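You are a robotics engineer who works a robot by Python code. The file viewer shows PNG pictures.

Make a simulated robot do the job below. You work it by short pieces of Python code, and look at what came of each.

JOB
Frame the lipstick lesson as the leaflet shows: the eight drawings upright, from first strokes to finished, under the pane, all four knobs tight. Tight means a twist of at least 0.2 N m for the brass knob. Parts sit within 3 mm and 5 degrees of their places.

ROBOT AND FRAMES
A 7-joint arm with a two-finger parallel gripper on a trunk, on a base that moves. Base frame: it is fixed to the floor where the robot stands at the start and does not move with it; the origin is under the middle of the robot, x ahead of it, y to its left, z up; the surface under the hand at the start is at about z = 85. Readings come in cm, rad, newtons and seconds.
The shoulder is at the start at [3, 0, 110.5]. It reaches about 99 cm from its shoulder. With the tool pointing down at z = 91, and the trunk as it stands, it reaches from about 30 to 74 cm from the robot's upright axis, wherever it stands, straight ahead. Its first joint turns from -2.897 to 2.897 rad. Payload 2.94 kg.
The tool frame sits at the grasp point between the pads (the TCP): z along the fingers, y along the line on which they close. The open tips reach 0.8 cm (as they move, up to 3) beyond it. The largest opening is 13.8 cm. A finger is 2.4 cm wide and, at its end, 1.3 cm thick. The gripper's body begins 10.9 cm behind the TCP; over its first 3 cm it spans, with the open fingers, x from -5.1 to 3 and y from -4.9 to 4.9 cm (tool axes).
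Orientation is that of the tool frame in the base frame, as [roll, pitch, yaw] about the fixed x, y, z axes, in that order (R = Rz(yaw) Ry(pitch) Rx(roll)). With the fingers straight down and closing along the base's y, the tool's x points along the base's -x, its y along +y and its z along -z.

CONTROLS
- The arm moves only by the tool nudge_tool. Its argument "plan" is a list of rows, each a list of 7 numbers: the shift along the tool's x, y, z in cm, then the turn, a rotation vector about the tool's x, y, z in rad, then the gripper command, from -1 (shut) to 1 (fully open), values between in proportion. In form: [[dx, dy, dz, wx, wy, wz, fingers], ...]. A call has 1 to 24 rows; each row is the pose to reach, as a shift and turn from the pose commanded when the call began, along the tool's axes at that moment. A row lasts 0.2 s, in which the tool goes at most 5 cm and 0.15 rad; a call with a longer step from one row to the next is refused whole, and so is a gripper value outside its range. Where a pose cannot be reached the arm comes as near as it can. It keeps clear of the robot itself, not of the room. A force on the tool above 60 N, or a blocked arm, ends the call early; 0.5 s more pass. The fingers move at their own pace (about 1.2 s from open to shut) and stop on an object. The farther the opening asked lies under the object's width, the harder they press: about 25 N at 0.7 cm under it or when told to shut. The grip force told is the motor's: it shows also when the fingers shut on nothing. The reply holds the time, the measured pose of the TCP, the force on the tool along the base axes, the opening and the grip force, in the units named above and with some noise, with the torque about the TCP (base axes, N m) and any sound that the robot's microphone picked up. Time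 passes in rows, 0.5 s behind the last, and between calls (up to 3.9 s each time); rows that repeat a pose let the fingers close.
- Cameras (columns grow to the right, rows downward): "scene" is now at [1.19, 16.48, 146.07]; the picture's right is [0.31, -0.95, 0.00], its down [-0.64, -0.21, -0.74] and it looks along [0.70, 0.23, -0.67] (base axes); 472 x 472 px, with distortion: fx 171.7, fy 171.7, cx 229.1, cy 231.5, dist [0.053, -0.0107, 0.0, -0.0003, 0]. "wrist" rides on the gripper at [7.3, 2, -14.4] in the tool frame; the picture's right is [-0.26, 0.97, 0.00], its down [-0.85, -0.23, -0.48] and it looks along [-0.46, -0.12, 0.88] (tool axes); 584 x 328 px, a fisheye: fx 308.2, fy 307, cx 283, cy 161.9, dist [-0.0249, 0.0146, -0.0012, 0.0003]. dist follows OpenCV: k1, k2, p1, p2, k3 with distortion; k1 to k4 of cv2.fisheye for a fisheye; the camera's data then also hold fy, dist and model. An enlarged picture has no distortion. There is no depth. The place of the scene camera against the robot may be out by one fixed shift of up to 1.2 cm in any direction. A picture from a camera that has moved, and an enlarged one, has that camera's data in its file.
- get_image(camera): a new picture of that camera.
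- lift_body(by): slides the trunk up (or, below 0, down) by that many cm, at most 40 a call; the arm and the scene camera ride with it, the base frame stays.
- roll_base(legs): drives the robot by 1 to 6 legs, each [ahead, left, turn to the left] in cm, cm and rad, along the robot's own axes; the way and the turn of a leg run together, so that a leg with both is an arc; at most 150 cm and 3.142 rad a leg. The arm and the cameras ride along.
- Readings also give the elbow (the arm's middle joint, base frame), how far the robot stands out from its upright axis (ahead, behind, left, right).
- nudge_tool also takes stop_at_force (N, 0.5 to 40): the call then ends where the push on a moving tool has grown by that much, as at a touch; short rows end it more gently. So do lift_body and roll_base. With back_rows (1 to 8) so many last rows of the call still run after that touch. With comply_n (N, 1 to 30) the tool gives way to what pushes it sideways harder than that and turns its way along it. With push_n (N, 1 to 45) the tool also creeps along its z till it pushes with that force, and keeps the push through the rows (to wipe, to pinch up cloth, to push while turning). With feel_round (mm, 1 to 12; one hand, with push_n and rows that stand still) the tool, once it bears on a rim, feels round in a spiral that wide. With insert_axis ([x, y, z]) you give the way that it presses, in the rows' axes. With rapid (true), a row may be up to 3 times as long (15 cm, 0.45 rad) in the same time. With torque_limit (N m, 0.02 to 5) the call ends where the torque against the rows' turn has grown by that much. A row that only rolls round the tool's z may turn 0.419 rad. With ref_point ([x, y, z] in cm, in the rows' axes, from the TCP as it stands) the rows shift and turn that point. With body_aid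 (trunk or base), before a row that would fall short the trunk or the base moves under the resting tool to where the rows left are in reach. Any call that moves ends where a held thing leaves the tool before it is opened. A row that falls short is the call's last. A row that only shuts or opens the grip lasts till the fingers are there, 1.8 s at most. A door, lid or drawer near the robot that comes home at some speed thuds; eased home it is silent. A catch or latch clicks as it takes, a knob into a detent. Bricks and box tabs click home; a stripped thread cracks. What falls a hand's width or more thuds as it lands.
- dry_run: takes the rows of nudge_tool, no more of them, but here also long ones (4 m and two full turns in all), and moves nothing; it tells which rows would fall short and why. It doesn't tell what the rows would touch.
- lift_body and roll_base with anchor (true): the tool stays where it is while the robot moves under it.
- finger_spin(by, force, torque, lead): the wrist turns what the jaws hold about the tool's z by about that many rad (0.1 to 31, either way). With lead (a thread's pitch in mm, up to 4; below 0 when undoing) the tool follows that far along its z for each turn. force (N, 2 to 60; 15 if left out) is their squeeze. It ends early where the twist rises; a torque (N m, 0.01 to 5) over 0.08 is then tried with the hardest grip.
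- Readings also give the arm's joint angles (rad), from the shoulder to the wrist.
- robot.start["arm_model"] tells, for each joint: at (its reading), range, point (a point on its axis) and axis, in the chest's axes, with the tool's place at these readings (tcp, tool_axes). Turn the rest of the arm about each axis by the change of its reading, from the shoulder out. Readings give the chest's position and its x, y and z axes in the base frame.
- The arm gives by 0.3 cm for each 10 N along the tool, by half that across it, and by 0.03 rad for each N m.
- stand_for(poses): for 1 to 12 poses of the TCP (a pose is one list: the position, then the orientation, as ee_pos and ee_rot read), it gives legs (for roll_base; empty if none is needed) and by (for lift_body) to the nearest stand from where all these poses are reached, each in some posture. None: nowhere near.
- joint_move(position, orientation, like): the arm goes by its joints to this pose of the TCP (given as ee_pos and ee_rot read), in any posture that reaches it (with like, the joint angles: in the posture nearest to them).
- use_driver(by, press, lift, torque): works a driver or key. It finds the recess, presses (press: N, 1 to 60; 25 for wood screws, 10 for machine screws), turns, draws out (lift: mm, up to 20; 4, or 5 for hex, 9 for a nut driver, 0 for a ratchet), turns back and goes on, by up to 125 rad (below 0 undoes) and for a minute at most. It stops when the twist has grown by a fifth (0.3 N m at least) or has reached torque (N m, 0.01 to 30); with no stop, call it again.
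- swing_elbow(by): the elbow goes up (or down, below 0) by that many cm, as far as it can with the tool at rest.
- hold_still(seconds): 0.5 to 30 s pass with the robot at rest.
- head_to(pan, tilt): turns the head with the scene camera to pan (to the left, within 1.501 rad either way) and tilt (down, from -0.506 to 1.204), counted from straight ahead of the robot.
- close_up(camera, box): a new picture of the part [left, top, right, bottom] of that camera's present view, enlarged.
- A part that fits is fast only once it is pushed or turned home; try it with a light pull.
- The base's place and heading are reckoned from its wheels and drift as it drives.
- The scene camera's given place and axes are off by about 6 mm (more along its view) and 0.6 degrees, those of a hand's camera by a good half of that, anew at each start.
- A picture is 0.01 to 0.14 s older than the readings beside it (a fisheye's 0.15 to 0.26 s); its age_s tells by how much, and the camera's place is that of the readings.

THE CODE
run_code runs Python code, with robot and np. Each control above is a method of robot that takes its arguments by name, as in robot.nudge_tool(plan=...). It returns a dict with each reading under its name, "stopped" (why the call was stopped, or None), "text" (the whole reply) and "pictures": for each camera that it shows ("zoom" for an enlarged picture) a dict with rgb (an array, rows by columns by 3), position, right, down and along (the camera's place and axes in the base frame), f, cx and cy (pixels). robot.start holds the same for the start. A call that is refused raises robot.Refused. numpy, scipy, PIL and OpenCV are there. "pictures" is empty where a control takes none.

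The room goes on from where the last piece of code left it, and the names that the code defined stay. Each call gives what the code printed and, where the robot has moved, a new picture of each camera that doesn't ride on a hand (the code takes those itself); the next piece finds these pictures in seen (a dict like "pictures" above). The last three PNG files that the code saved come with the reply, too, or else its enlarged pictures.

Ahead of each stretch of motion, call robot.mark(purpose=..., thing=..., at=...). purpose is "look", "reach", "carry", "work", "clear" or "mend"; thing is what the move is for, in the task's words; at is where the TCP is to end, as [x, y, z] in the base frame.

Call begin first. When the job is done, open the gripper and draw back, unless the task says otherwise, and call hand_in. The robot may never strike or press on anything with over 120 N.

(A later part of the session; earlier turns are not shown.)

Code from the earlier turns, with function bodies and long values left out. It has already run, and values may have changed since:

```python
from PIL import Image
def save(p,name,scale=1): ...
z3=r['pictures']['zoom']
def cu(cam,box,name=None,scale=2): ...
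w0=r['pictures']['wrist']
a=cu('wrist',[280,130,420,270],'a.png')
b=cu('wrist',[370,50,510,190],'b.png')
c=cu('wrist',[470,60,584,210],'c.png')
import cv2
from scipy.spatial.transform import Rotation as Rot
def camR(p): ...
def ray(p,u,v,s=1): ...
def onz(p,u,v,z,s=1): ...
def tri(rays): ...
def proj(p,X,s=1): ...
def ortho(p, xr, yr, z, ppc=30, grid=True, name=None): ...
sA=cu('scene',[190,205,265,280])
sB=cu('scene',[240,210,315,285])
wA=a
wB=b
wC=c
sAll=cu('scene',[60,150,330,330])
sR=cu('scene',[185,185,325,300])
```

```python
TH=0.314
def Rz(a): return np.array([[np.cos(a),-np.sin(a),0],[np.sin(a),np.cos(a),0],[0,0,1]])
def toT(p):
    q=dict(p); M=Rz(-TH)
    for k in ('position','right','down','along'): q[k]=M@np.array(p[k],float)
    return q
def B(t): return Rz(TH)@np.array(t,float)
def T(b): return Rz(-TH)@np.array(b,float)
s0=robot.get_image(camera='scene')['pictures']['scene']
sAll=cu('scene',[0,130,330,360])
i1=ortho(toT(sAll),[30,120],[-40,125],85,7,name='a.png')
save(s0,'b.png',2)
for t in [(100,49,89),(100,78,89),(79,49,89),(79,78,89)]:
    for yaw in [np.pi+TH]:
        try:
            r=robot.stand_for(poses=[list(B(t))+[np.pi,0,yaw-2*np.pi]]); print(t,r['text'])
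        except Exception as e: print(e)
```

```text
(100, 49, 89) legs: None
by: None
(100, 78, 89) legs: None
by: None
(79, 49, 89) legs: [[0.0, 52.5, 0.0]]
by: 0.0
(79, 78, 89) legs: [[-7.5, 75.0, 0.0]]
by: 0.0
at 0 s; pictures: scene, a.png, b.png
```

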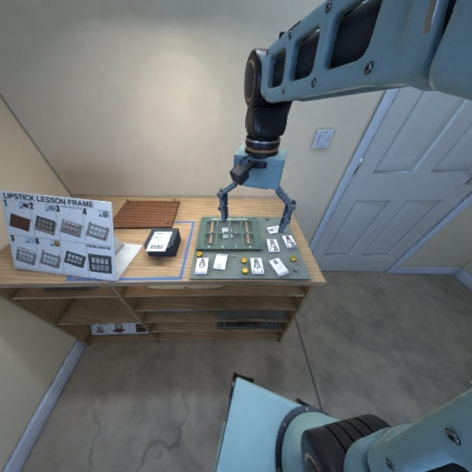

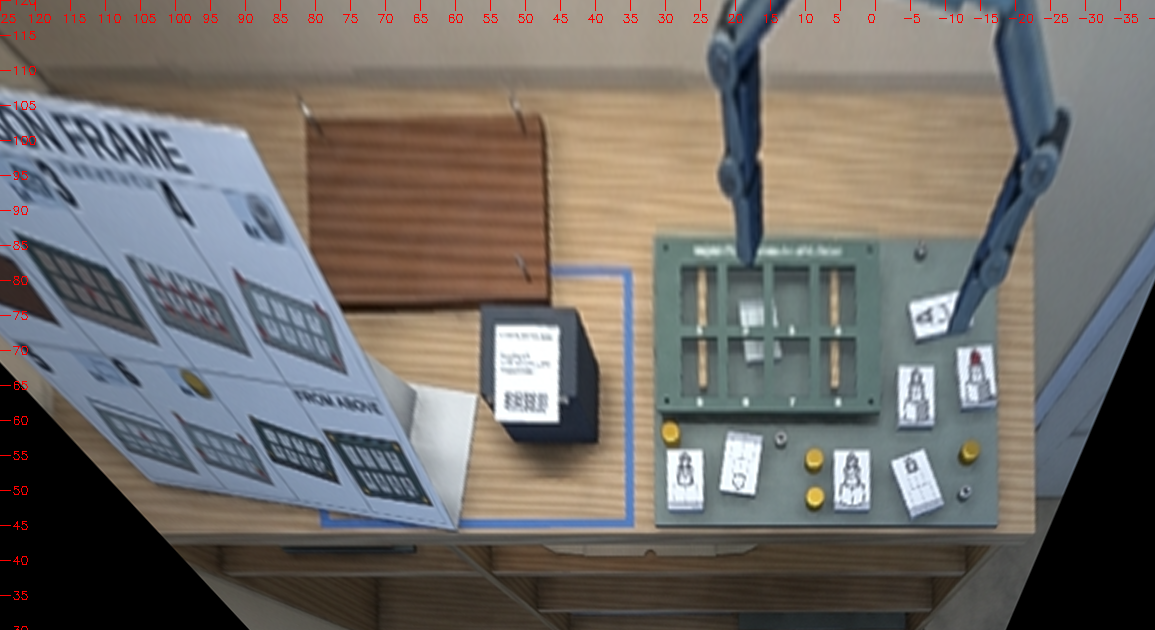

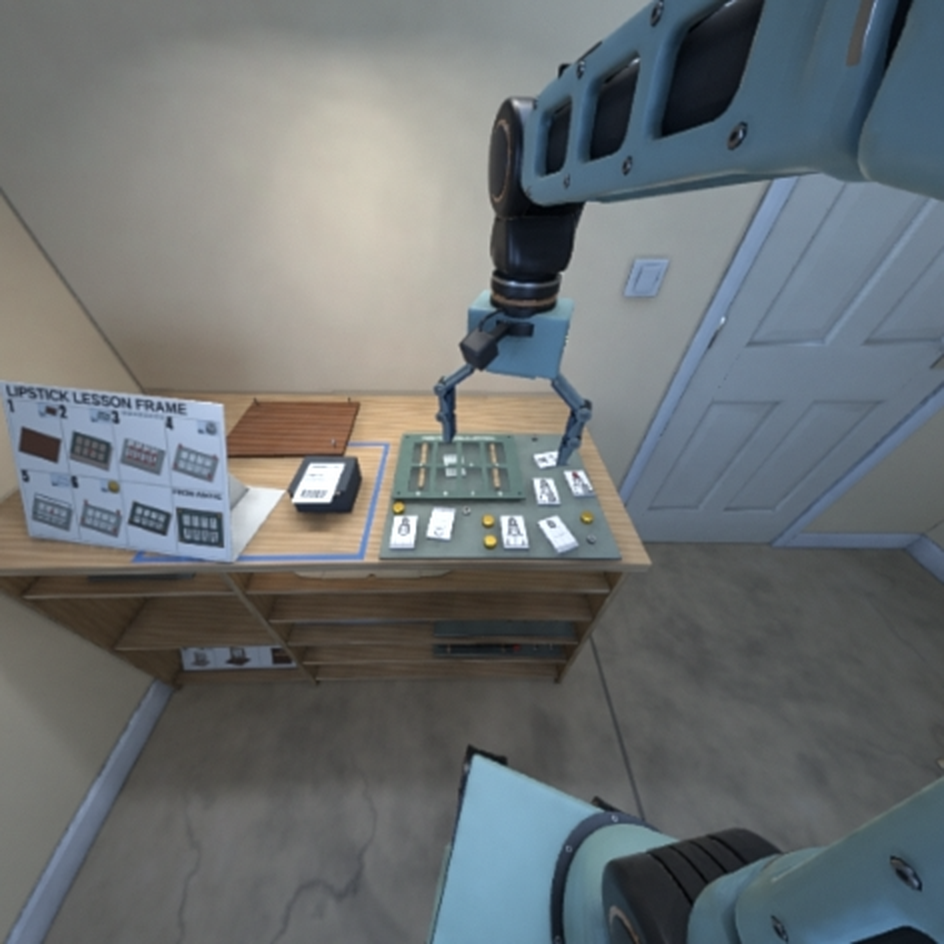

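```python
sF=cu('scene',[170,270,330,400],'a.png')
sG=cu('scene',[20,270,180,400],'b.png')
sP=cu('scene',[105,190,195,285],'c.png')
print('base corner',[ (z,onz(s0,470,752,z,2)) for z in (15,20,25,30,35)])
print('floor R',T(onz(s0,559,682,0,2)),'floor mid',T(onz(s0,316,684,0,2)),'floor L',T(onz(s0,177,688,0,2)))
```

```text
base corner [(15, array([20.807, 19.368, 15.   ])), (20, array([20.059, 19.258, 20.   ])), (25, array([19.311, 19.148, 25.   ])), (30, array([18.562, 19.038, 30.   ])), (35, array([17.814, 18.928, 35.   ]))]
floor R [ 47.47  -21.551   0.   ] floor mid [47.147 67.328  0.   ] floor L [ 47.043 116.302   0.   ]
at 0 s; pictures: a.png, b.png, c.png
```

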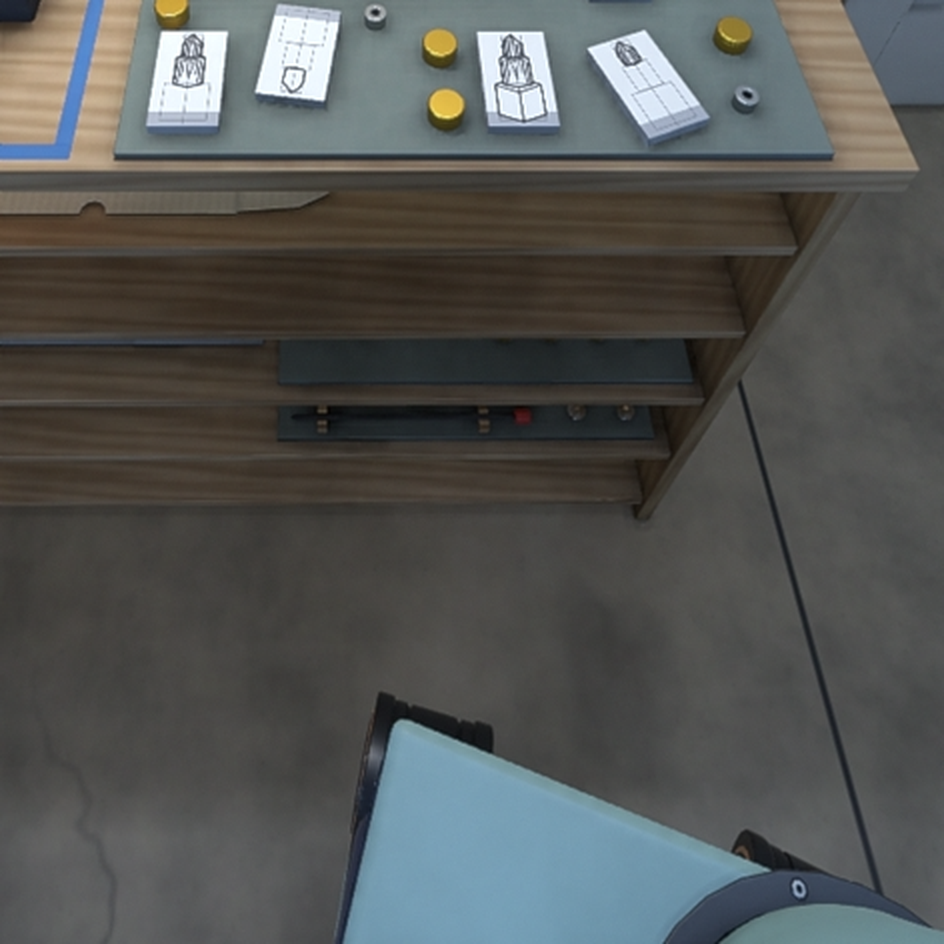

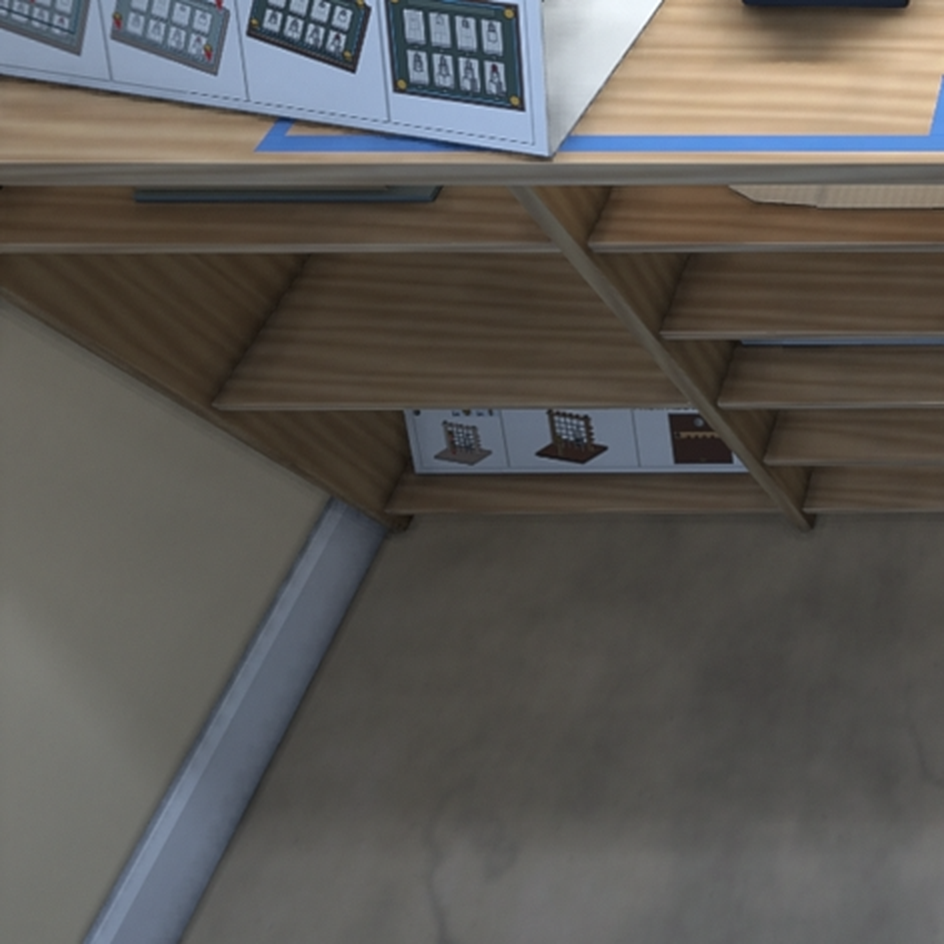

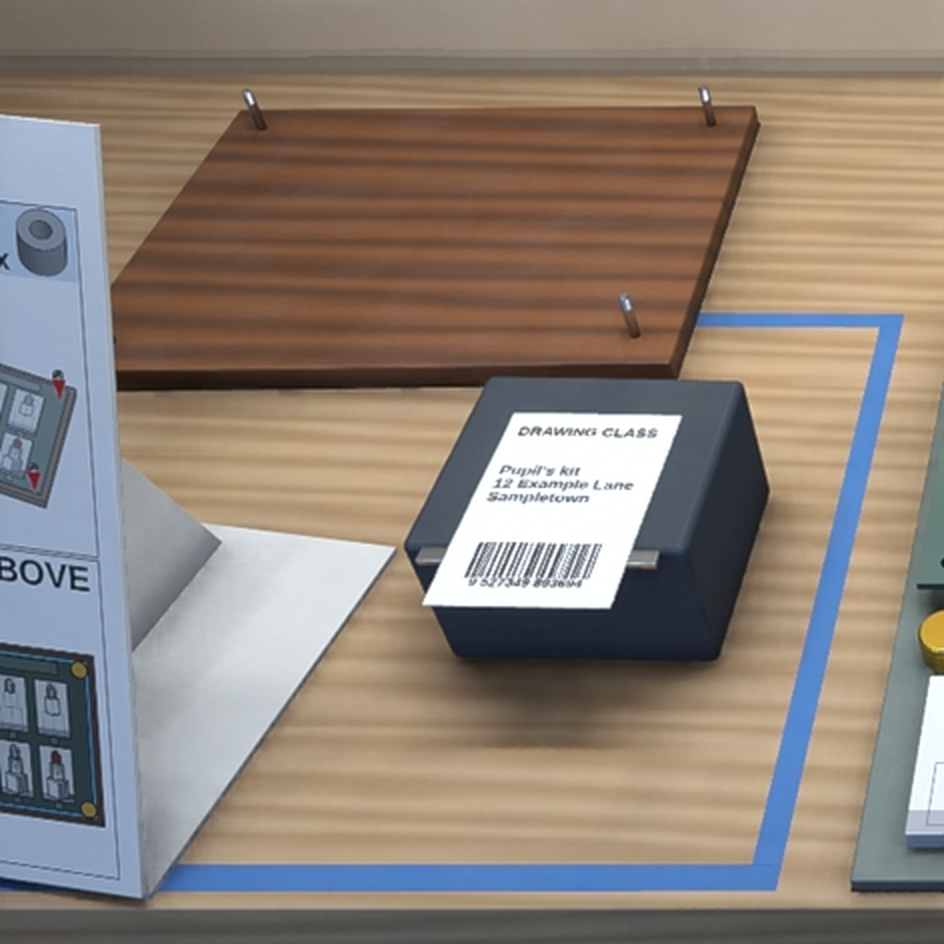

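```python
for px in [(380,693),(490,725),(748,830),(400,720)]:
    print(px,[onz(sF,*px,z,2)[:2] for z in (5,8,10,15,20)])
tP=toT(sP)
for n,px,z in [('printer FR bottom',(718,659),85),('printer FL bottom',(458,657),85),('printer BR bottom',(769,487),85),
  ('board FR top',(672,362),86.2),('board BR top',(754,106),86.2),('board BL top',(241,111),86.2),('board FR bot',(677,380),85),('board BR bot',(759,124),85),
  ('stud FR',(634,335),86.2),('stud BR',(711,124),86.2),('stud BL',(262,128),86.2),('foot BR',(395,548),85),('foot FR',(146,898),85),('strut',(222,541),85),('wall',(600,76),85),('edge',(500,909),85)]:
    print(n,onz(tP,*px,z,2))
for z in (90,91,92,93): print('printer top',z,onz(tP,742,382,z,2),onz(tP,686,553,z,2),onz(tP,488,378,z,2))
for z in (100,104,108,112): print('leaflet TR',z,onz(tP,99,126,z,2), onz(toT(s0),3,383,z,2))
print('leaflet BL',onz(toT(s0),29,535,85,2))
print('stud top',[onz(tP,625,297,z,2) for z in (88,88.5,89,89.5)])
```

```text
(380, 693) [array([23.695, 20.493]), array([23.217, 20.408]), array([22.898, 20.351]), array([22.1  , 20.209]), array([21.302, 20.067])]
(490, 725) [array([24.726,  8.54 ]), array([24.226,  8.709]), array([23.892,  8.822]), array([23.058,  9.103]), array([22.223,  9.385])]
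(748, 830) [array([ 24.662, -17.967]), array([ 24.163, -17.234]), array([ 23.83 , -16.746]), array([ 22.998, -15.525]), array([ 22.166, -14.304])]
(400, 720) [array([22.163, 17.795]), array([21.717, 17.767]), array([21.42 , 17.749]), array([20.676, 17.702]), array([19.933, 17.656])]
printer FR bottom [56.616 39.442 85.   ]
printer FL bottom [56.739 51.358 85.   ]
printer BR bottom [67.759 39.401 85.   ]
board FR top [76.052 46.077 86.2  ]
board BR top [101.411  47.057  86.2  ]
board BL top [100.832  79.894  86.2  ]
board FR bot [75.959 46.055 85.   ]
board BR bot [101.16   46.912  85.   ]
stud FR [78.315 48.71  86.2  ]
stud BR [99.296 49.344 86.2  ]
stud BL [98.847 77.704 86.2  ]
foot BR [63.557 56.738 85.   ]
foot FR [44.25  59.706 85.   ]
strut [64.028 65.364 85.   ]
wall [107.063  58.868  85.   ]
edge [43.743 45.262 85.   ]
printer top 90 [70.097 40.281 90.   ] [58.552 40.27  90.   ] [70.404 52.959 90.   ]
printer top 91 [68.958 39.836 91.   ] [57.619 39.824 91.   ] [69.259 52.288 91.   ]
printer top 92 [67.819 39.39  92.   ] [56.685 39.379 92.   ] [68.115 51.616 92.   ]
printer top 93 [66.68  38.945 93.   ] [55.752 38.934 93.   ] [66.97  50.945 93.   ]
leaflet TR 100 [ 77.678  71.361 100.   ] [ 86.586 128.548 100.   ]
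leaflet TR 104 [ 71.474  66.494 104.   ] [ 79.608 118.716 104.   ]
leaflet TR 108 [ 65.27   61.627 108.   ] [ 72.631 108.883 108.   ]
leaflet TR 112 [ 59.066  56.76  112.   ] [ 65.653  99.051 112.   ]
leaflet BL [ 51.466 103.666  85.   ]
stud top [array([79.375, 49.045, 88.   ]), array([78.745, 48.754, 88.5  ]), array([78.115, 48.464, 89.   ]), array([77.485, 48.173, 89.5  ])]
at 0 s; pictures: none, as the robot has not moved
```

```python
state={'r':robot.start}
def upd(r,show=False):
    if 'ee_pos' in r: state['r']=r
    if show: print(r['text'])
    return r
def leg_to(uv,heading=None):
    x,y,h=state['r']['robot x, y, heading']
    heading=TH if heading is None else heading
    th=heading-h; d=B([uv[0],uv[1],0])-np.array([x,y,0])
    d=Rz(-h-th/2)@d
    k=1 if abs(th)<1e-4 else (th/2)/np.sin(th/2)
    return [float(d[0]*k),float(d[1]*k),float(th)]
print('shelf', T(onz(sF,300,504,6,2)), T(onz(sF,644,518,0,2)))
L=leg_to((19.5,33)); print(L)
robot.mark(purpose='reach',thing='back board',at=list(B([56.9,54.4,116.7])))
r=upd(robot.roll_base(legs=[L]),True)
print(T(list(r['robot x, y, heading'][:2])+[0]))
```

```text
shelf [46.819 21.49   6.   ] [ 46.983 -21.313  -0.   ]
[13.876763454714332, 36.12933773643401, 0.314]
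time_s: 3.8
ee_pos: [36.86, 70.04, 116.82]
ee_rot: [3.141, 0.001, -2.814]
ft_force: [-0.5, 0.6, -0.3]
ft_torque: [-0.01, 0.05, 0.04]
opening: 13.8
gripper_force: 0.1
joint angles: [-0.487, 0.059, 0.065, 1.67, -0.003, 1.412, 0.552]
elbow: [14.21, 43.3, 146.04]
trunk travel left (down, up): [-32.5, 12.9]
robot x, y, heading: [7.84, 38.24, 0.325]
stands out: [42.8, 28.3, 30.4, 28.3]
chest position: [7.91, 37.99, 110.51]
chest axes: [[0.9474, 0.32, 0.0], [-0.32, 0.9474, 0.0002], [0.0001, -0.0002, 1.0]]
head pan, tilt: [0.314, 0.738]
[19.268 33.949  0.   ]
at 4 s; pictures: scene
```

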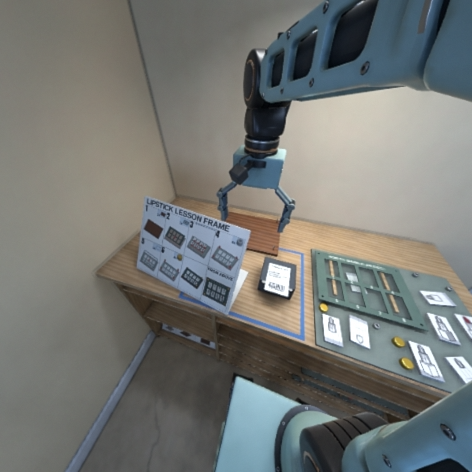

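```python
robot.mark(purpose='look',thing='board and tray',at=state['r']['ee_pos'])
r=upd(robot.head_to(pan=-0.2,tilt=0.9))
s1=robot.get_image(camera='scene')['pictures']['scene']; print({k:v for k,v in s1.items() if k!='rgb'})
save(s1,'a.png',2)
w1=robot.get_image(camera='wrist')['pictures']['wrist']; save(w1,'b.png',2)
sF1=cu('scene',[140,290,290,410],'c.png')
```

```text
{'position': array([  4.54,  49.28, 144.59]), 'right': array([ 0.126, -0.992,  0.   ]), 'down': array([-0.777, -0.099, -0.622]), 'along': array([ 0.617,  0.078, -0.783]), 'f': 171.7, 'cx': 229.1, 'cy': 231.5, 'fy': 171.7, 'dist': array([ 0.053, -0.011,  0.   , -0.   ,  0.   ]), 'model': 'radial', 'age_s': 0.098}
at 5 s; pictures: scene, a.png, b.png, c.png
```

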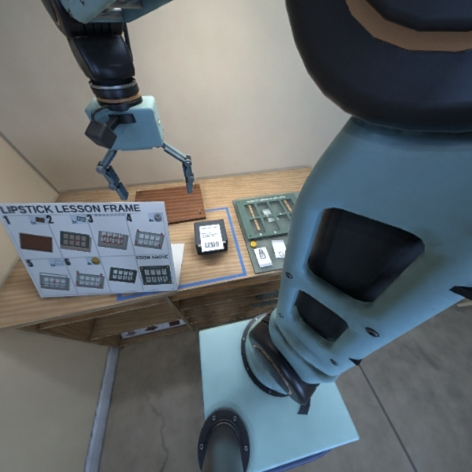

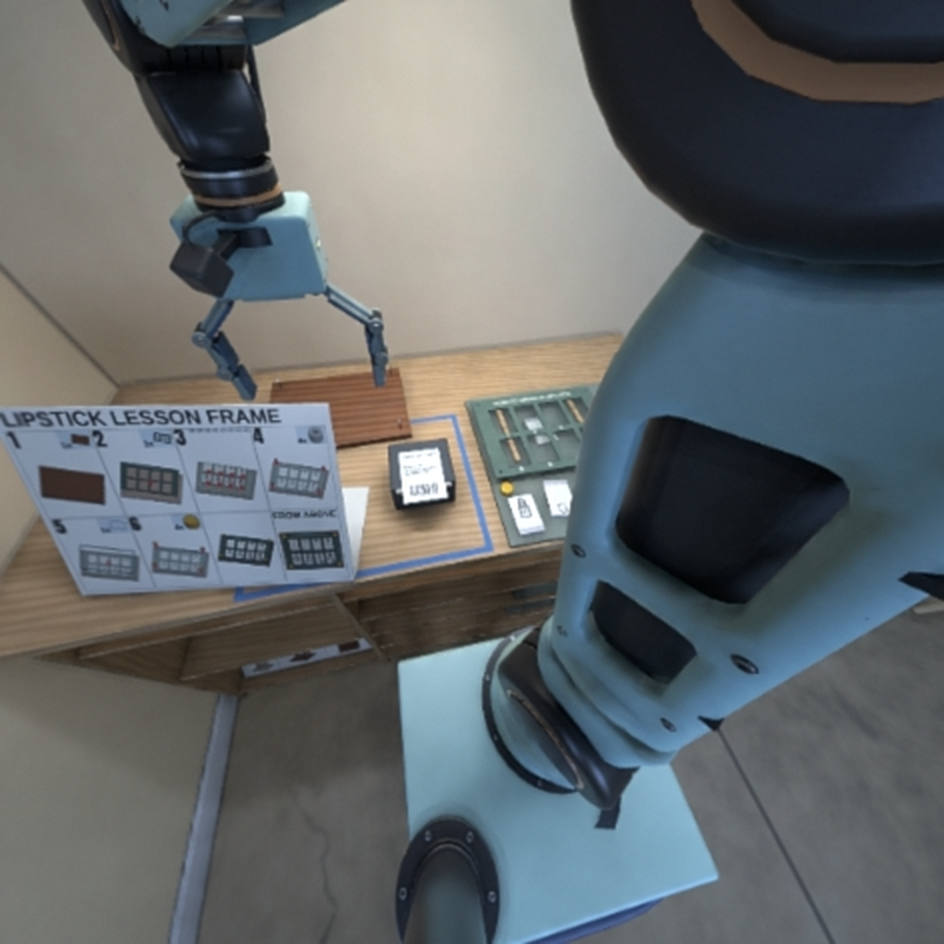

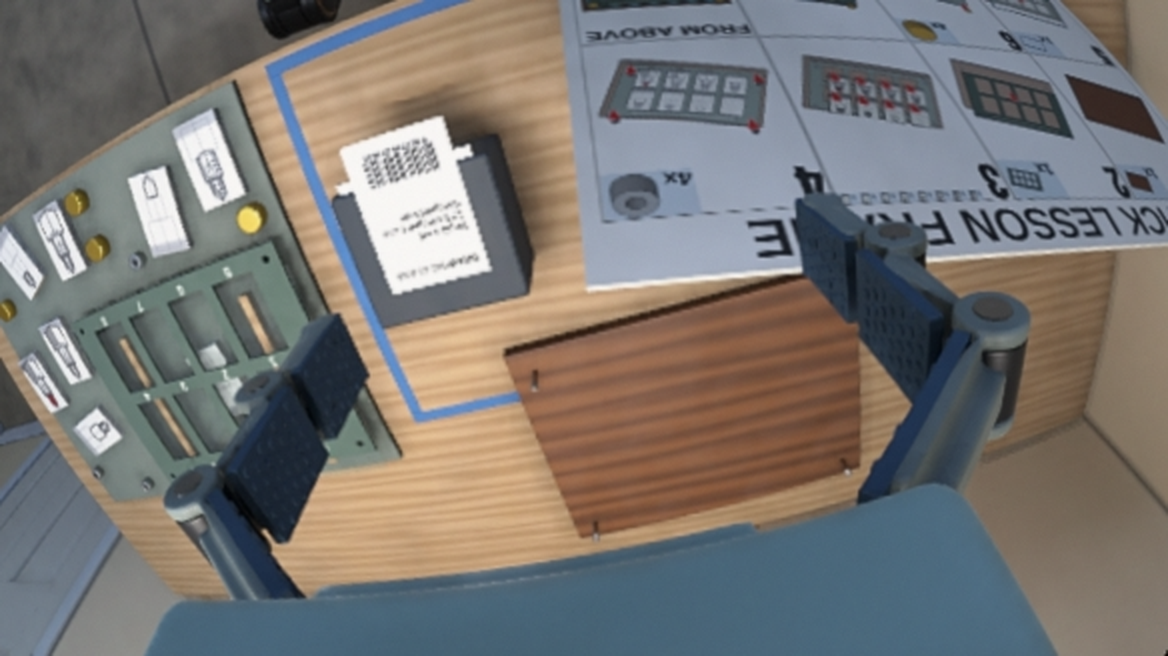

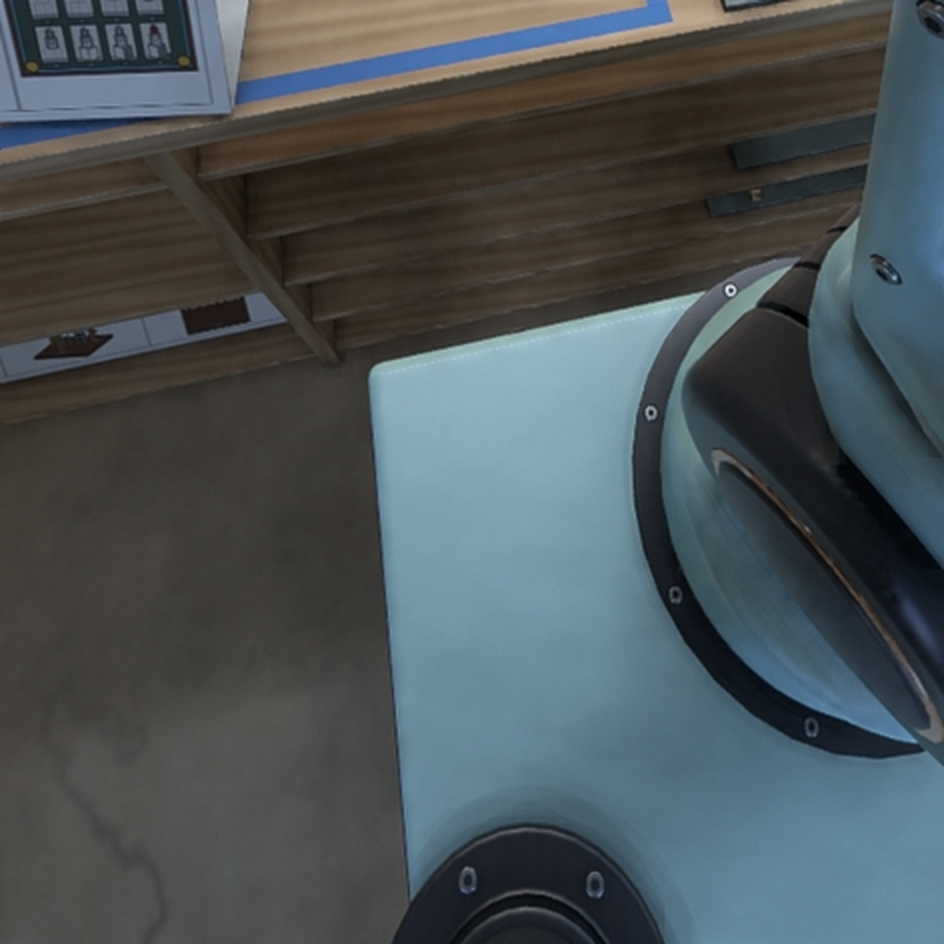

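```python
wW=cu('wrist',[110,0,190,60],'a.png',1.5)
wBd=cu('wrist',[230,110,450,300],'b.png',2)
s2=cu('scene',[125,165,245,285],'c.png')
x,y,h=state['r']['robot x, y, heading']
for z in (5,8,12,16): print(z, Rz(-h)@(onz(w1,285,37,z,2)-np.array([x,y,0])),Rz(-h)@(onz(w1,335,20,z,2)-np.array([x,y,0])))
print(T(onz(sF1,335,364,0,2)),T(onz(sF1,372,367,96.3,2)))
```

```text
5 [ 13.522 -34.33    5.   ] [ 14.561 -22.272   5.   ]
8 [ 13.921 -32.973   8.   ] [ 14.935 -21.202   8.   ]
12 [ 14.452 -31.163  12.   ] [ 15.433 -19.775  12.   ]
16 [ 14.983 -29.354  16.   ] [ 15.931 -18.347  16.   ]
[46.663 66.823  0.   ] [28.228 51.201 96.3  ]
at 5 s; pictures: a.png, b.png, c.png
```

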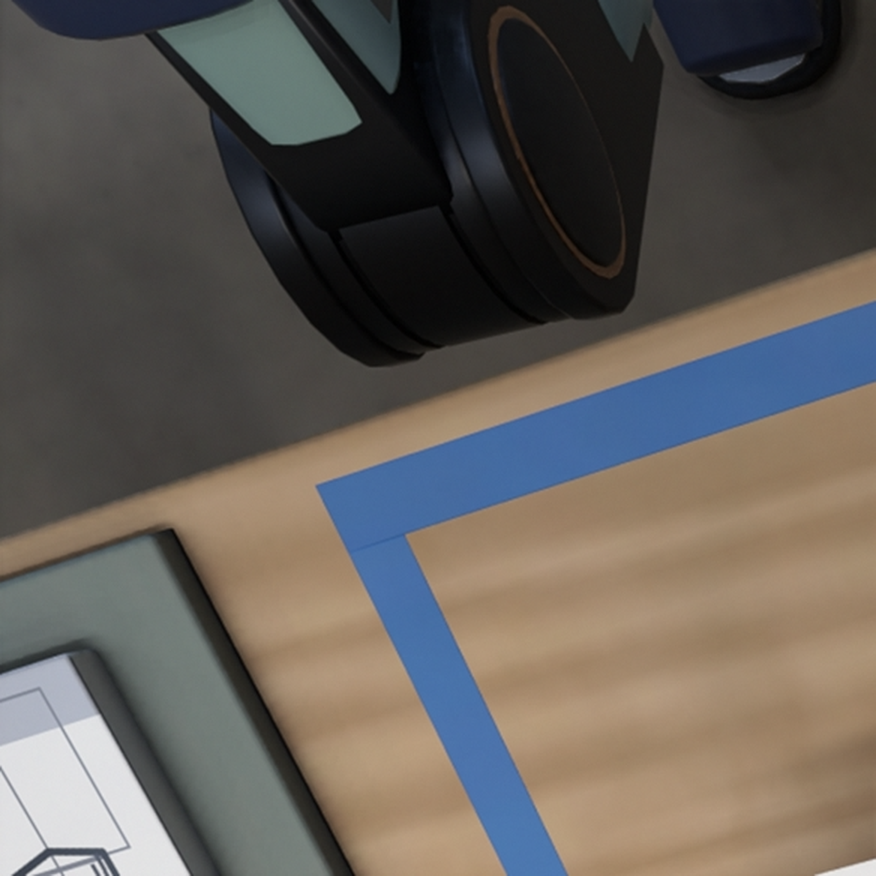

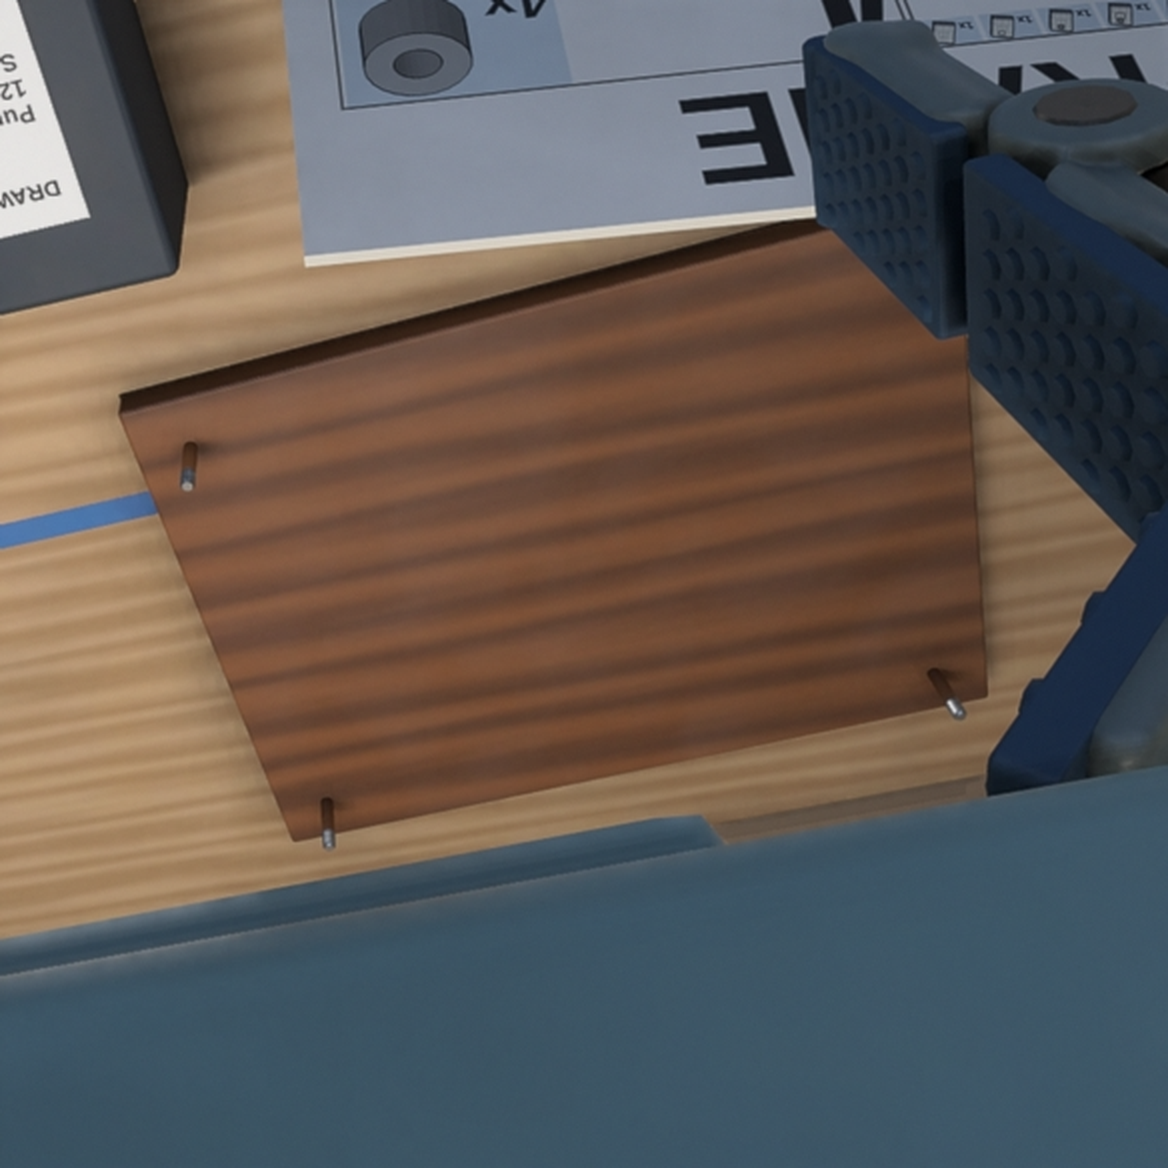

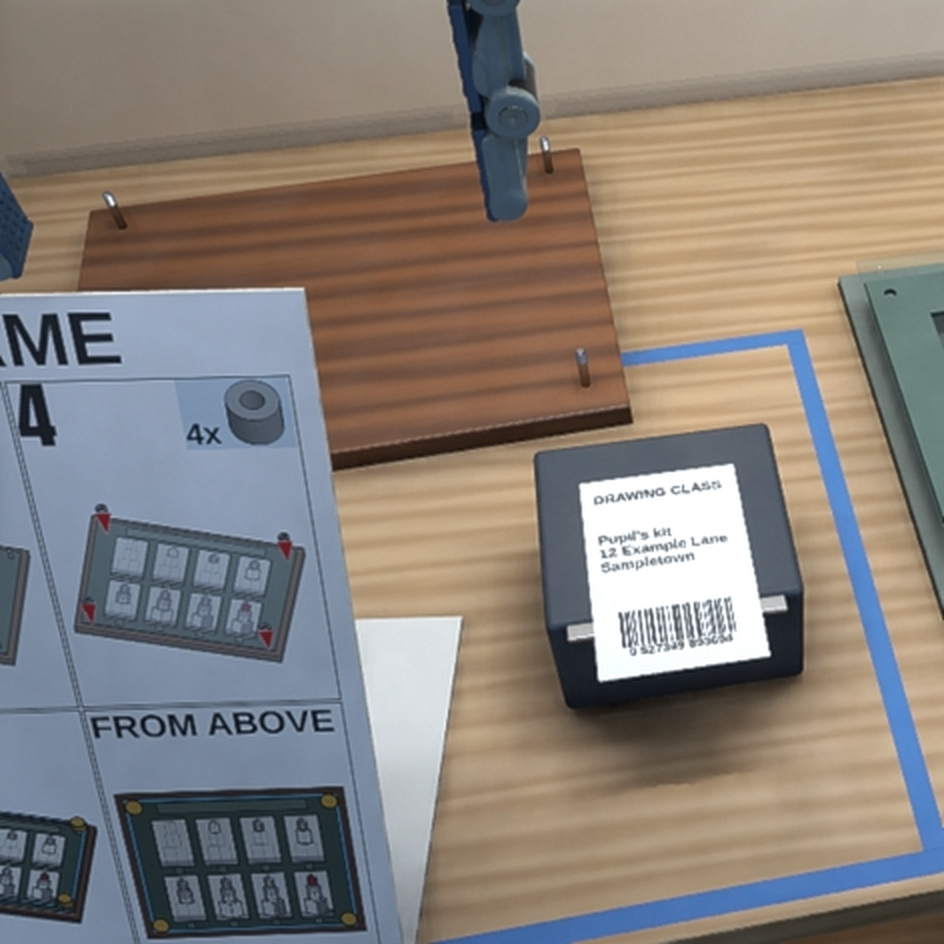

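```python
for z in (3,6,10,15): print(z, Rz(-h)@(onz(wW,770,97,z,1.5)-np.array([x,y,0])))
def wrap(a): return (a+np.pi)%(2*np.pi)-np.pi
for u in (86,88,90,91,92,93,94,95,96,98,100):
    r=robot.stand_for(poses=[list(B((u,36,90.5)))+[np.pi,0,wrap(np.pi+TH)]]); print(u,r['text'].replace('\n',' '))
print(r.keys())
tB=toT(wBd); t2=toT(s2)
for n,a,b,c in [('FR base',(190,446),(586,385),(634,335)),('FR top',(187,486),(582,352),(625,297)),('BR base',(327,801),(548,171),(711,124)),('BR top',(329,845),(545,141),(704,90)),('BL base',(934,672),(123,226),(262,128)),('BL top',(959,714),(109,196),(247,93)),
   ('board FR top',(121,414),(631,407),(672,362)),('board FR bot',(121,396),(633,423),(677,380)),('leaflet TR',(306,266),(304,289),(99,126)),('printer BL top',(175,273),(536,454),(488,378))]:
    print(n,tri([ray(tB,*a,2),ray(t2,*b,2),ray(tP,*c,2)]), onz(tB,*a,86.2,2))
```

```text
3 [  8.33  -12.388   3.   ]
6 [  8.843 -11.566   6.   ]
10 [  9.528 -10.469  10.   ]
15 [10.384 -9.098 15.   ]
86 legs: [] by: 0.0
88 legs: [] by: 0.0
90 legs: None by: None
91 legs: None by: None
92 legs: None by: None
93 legs: None by: None
94 legs: None by: None
95 legs: None by: None
96 legs: None by: None
98 legs: None by: None
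100 legs: None by: None
dict_keys(['stopped', 'text', 'legs', 'by', 'pictures'])
FR base (array([75.857, 47.818, 88.189]), [0.203, 0.341, 0.226]) [76.878 47.288 86.2  ]
FR top (array([76.016, 47.741, 90.612]), [0.214, 0.32, 0.223]) [78.656 46.659 86.2  ]
BR base (array([95.649, 48.482, 88.26 ]), [0.621, 0.591, 0.471]) [96.93  48.079 86.2  ]
BR top (array([95.761, 48.397, 90.56 ]), [0.611, 0.512, 0.45]) [99.729 47.522 86.2  ]
BL base (array([92.739, 74.123, 89.994]), [0.636, 0.891, 0.443]) [96.    75.056 86.2  ]
BL top (array([92.698, 74.053, 92.355]), [0.637, 0.859, 0.454]) [98.748 76.059 86.2  ]
board FR top (array([74.215, 45.528, 87.641]), [0.2, 0.264, 0.241]) [74.808 45.123 86.2  ]
board FR bot (array([74.071, 45.502, 86.501]), [0.192, 0.306, 0.261]) [74.039 45.361 86.2  ]
leaflet TR (array([ 57.849,  55.86 , 112.841]), [0.268, 0.312, 0.078]) [70.483 53.471 86.2  ]
printer BL top (array([66.022, 50.438, 93.903]), [0.225, 0.273, 0.086]) [69.562 48.8   86.2  ]
at 5 s; pictures: scene
```

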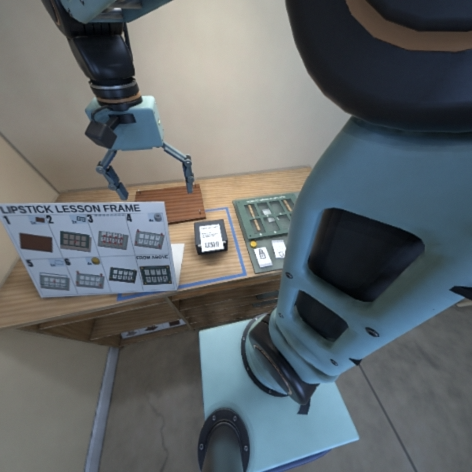

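```python
def Rtool(psi=0,tilt=0,side=0):
    # in table axes; psi: yaw; tilt>0: the fingers point further along the tool's -x (forward at psi=0); side: about the tool's x
    return Rz(psi)@np.diag([-1.,1,-1])@Rot.from_rotvec([0,-tilt,0]).as_matrix()@Rot.from_rotvec([side,0,0]).as_matrix()
def pose(r=None):
    r=r or state['r']
    return T(r['ee_pos']), Rz(-TH)@Rot.from_euler('xyz',r['ee_rot']).as_matrix()
def g_of(w): return float(np.clip(w/13.8*2-1,-1,1))
state['g']=1.0
def make_rows(wps,step=3.5,rstep=0.12,nmin=1,start=None,ease=True):
    # wps: list of (pos,R or None,opening or None); corners are rounded
    p0,R0=start or pose()
    P=[p0];Rs=[R0];G=[state['g']]
    for w in wps:
        P.append(np.array(w[0],float)); Rs.append(Rs[-1] if w[1] is None else w[1]); G.append(G[-1] if (len(w)<3 or w[2] is None) else g_of(w[2]))
    cost=[]
    for i in range(1,len(P)):
        a=np.linalg.norm(Rot.from_matrix(Rs[i-1].T@Rs[i]).as_rotvec())
        cost.append(max(np.linalg.norm(P[i]-P[i-1])/step,a/rstep,1e-3))
    S=np.r_[0,np.cumsum(cost)]; tot=S[-1]
    n=max(nmin,int(np.ceil(tot))+(1 if ease and tot>2 else 0))
    if ease and n>3:
        w=np.ones(n); w[0]=0.6; w[-1]=0.45; ss=np.cumsum(w)/w.sum()*tot
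    else: ss=np.arange(1,n+1)/n*tot
    rows=[]
    for s in ss:
        i=min(np.searchsorted(S,s,'left'),len(S)-1); i=max(i,1); f=(s-S[i-1])/(S[i]-S[i-1])
        p=P[i-1]+f*(P[i]-P[i-1]); R=Rs[i-1]@Rot.from_rotvec(f*Rot.from_matrix(Rs[i-1].T@Rs[i]).as_rotvec()).as_matrix()
        g=G[i-1]+f*(G[i]-G[i-1])
        rows.append([float(v) for v in list(R0.T@(p-p0))+list(Rot.from_matrix(R0.T@R).as_rotvec())+[np.clip(g,-1,1)]])
    return rows
def report(r):
    p,R=pose(r); psi=np.arctan2(-R[0,1],R[1,1])
    print('t',r['time_s'],'T',p.round(2),'psi %.4f'%psi,'z',R[:,2].round(3),'F',T(r['ft_force']).round(1),'M',T(r['ft_torque']).round(2),'open',r['opening'],'gf',r['gripper_force'],'chest z',r['chest position'][2],'q',r['joint angles'],'stop',r['stopped'])
    known=('time_s','ee_pos','ee_rot','ft_force','ft_torque','opening','gripper_force','joint angles','elbow','trunk travel','robot x','stands out','chest','head pan')
    for l in r['text'].split('\n'):
        if not l.startswith(known): print('   >',l)
def run(rows,**kw):
    r=upd(robot.nudge_tool(plan=rows,**kw)); state['g']=rows[-1][6]; report(r); return r
def go(wps,dry=False,step=3.5,rstep=0.12,nmin=1,hold=0,ease=True,**kw):
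    rows=make_rows(wps,step,rstep,nmin,ease=ease); rows+=[rows[-1]]*hold
    if dry:
        r=robot.dry_run(plan=rows); print(len(rows),r['text']); return r
    assert len(rows)<=24,len(rows)
    return run(rows,**kw)
def mark(p,thing,at): robot.mark(purpose=p,thing=thing,at=[float(v) for v in B(at)])
shots=[]
def shot(name=None,scale=2,cam='wrist'):
    p=toT(robot.get_image(camera=cam)['pictures'][cam]); p['tool']=pose(); p['id']=len(shots); shots.append(p)
    if name: save(p,name,scale)
    return p
def zoom(box,name=None,scale=2,cam='wrist'):
    p=toT(robot.close_up(camera=cam,box=[int(round(b)) for b in box])['pictures']['zoom']); p['tool']=pose(); p['id']=len(shots); shots.append(p)
    if name: save(p,name,scale)
    return p
print(pose())
wps=[((64,47,116),Rtool(0),10),((74,46,107),None,4)]
go(wps,dry=True)
for u in (88,90,91,92,93): go([((u,35,91),Rtool(0))],dry=True,step=10)
```

```text
(array([ 56.697,  55.281, 116.81 ]), array([[-1.   , -0.014,  0.001],
       [-0.014,  1.   ,  0.001],
       [-0.001,  0.001, -1.   ]]))
9 every row is in reach
6 every row is in reach
6 every row is in reach
6 every row is in reach
6 every row is in reach
6 every row is in reach
at 5 s; pictures: scene
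```

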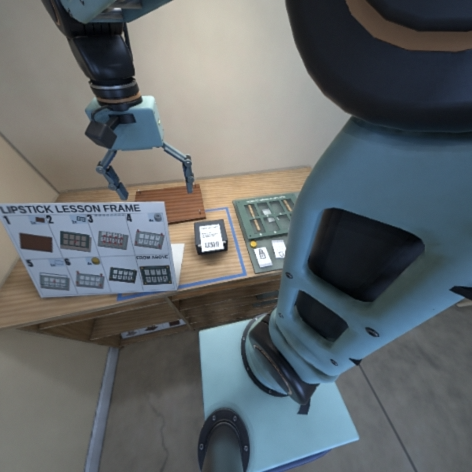

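```python
A0=shot(); A0z=[zoom(b) for b in ([230,130,400,300],[0,30,200,230],[130,20,300,190])]
mark('reach','back board',(74,46,105))
r=go([((63,46,116),Rtool(0),11),((74,46,105),None,3.5)],hold=1)
A1=shot('a.png')
A1z=zoom([200,60,400,260],'b.png')
sz=zoom([130,110,330,310],'c.png',cam='scene')
```

```text
t 7.3 T [ 74.03  46.04 104.85] psi 0.0006 z [-0.001 -0.002 -1.   ] F [-0.1  0.1  0.1] M [0.02 0.03 0.  ] open 3.53 gf 0.0 chest z 110.51 q [-0.269, 0.468, -0.066, 1.459, 0.028, 1.216, 0.211] stop None
   > joints allow a turn about the tool's z of: [3.491, -3.84]
at 7 s; pictures: scene, a.png, b.png, c.png
```

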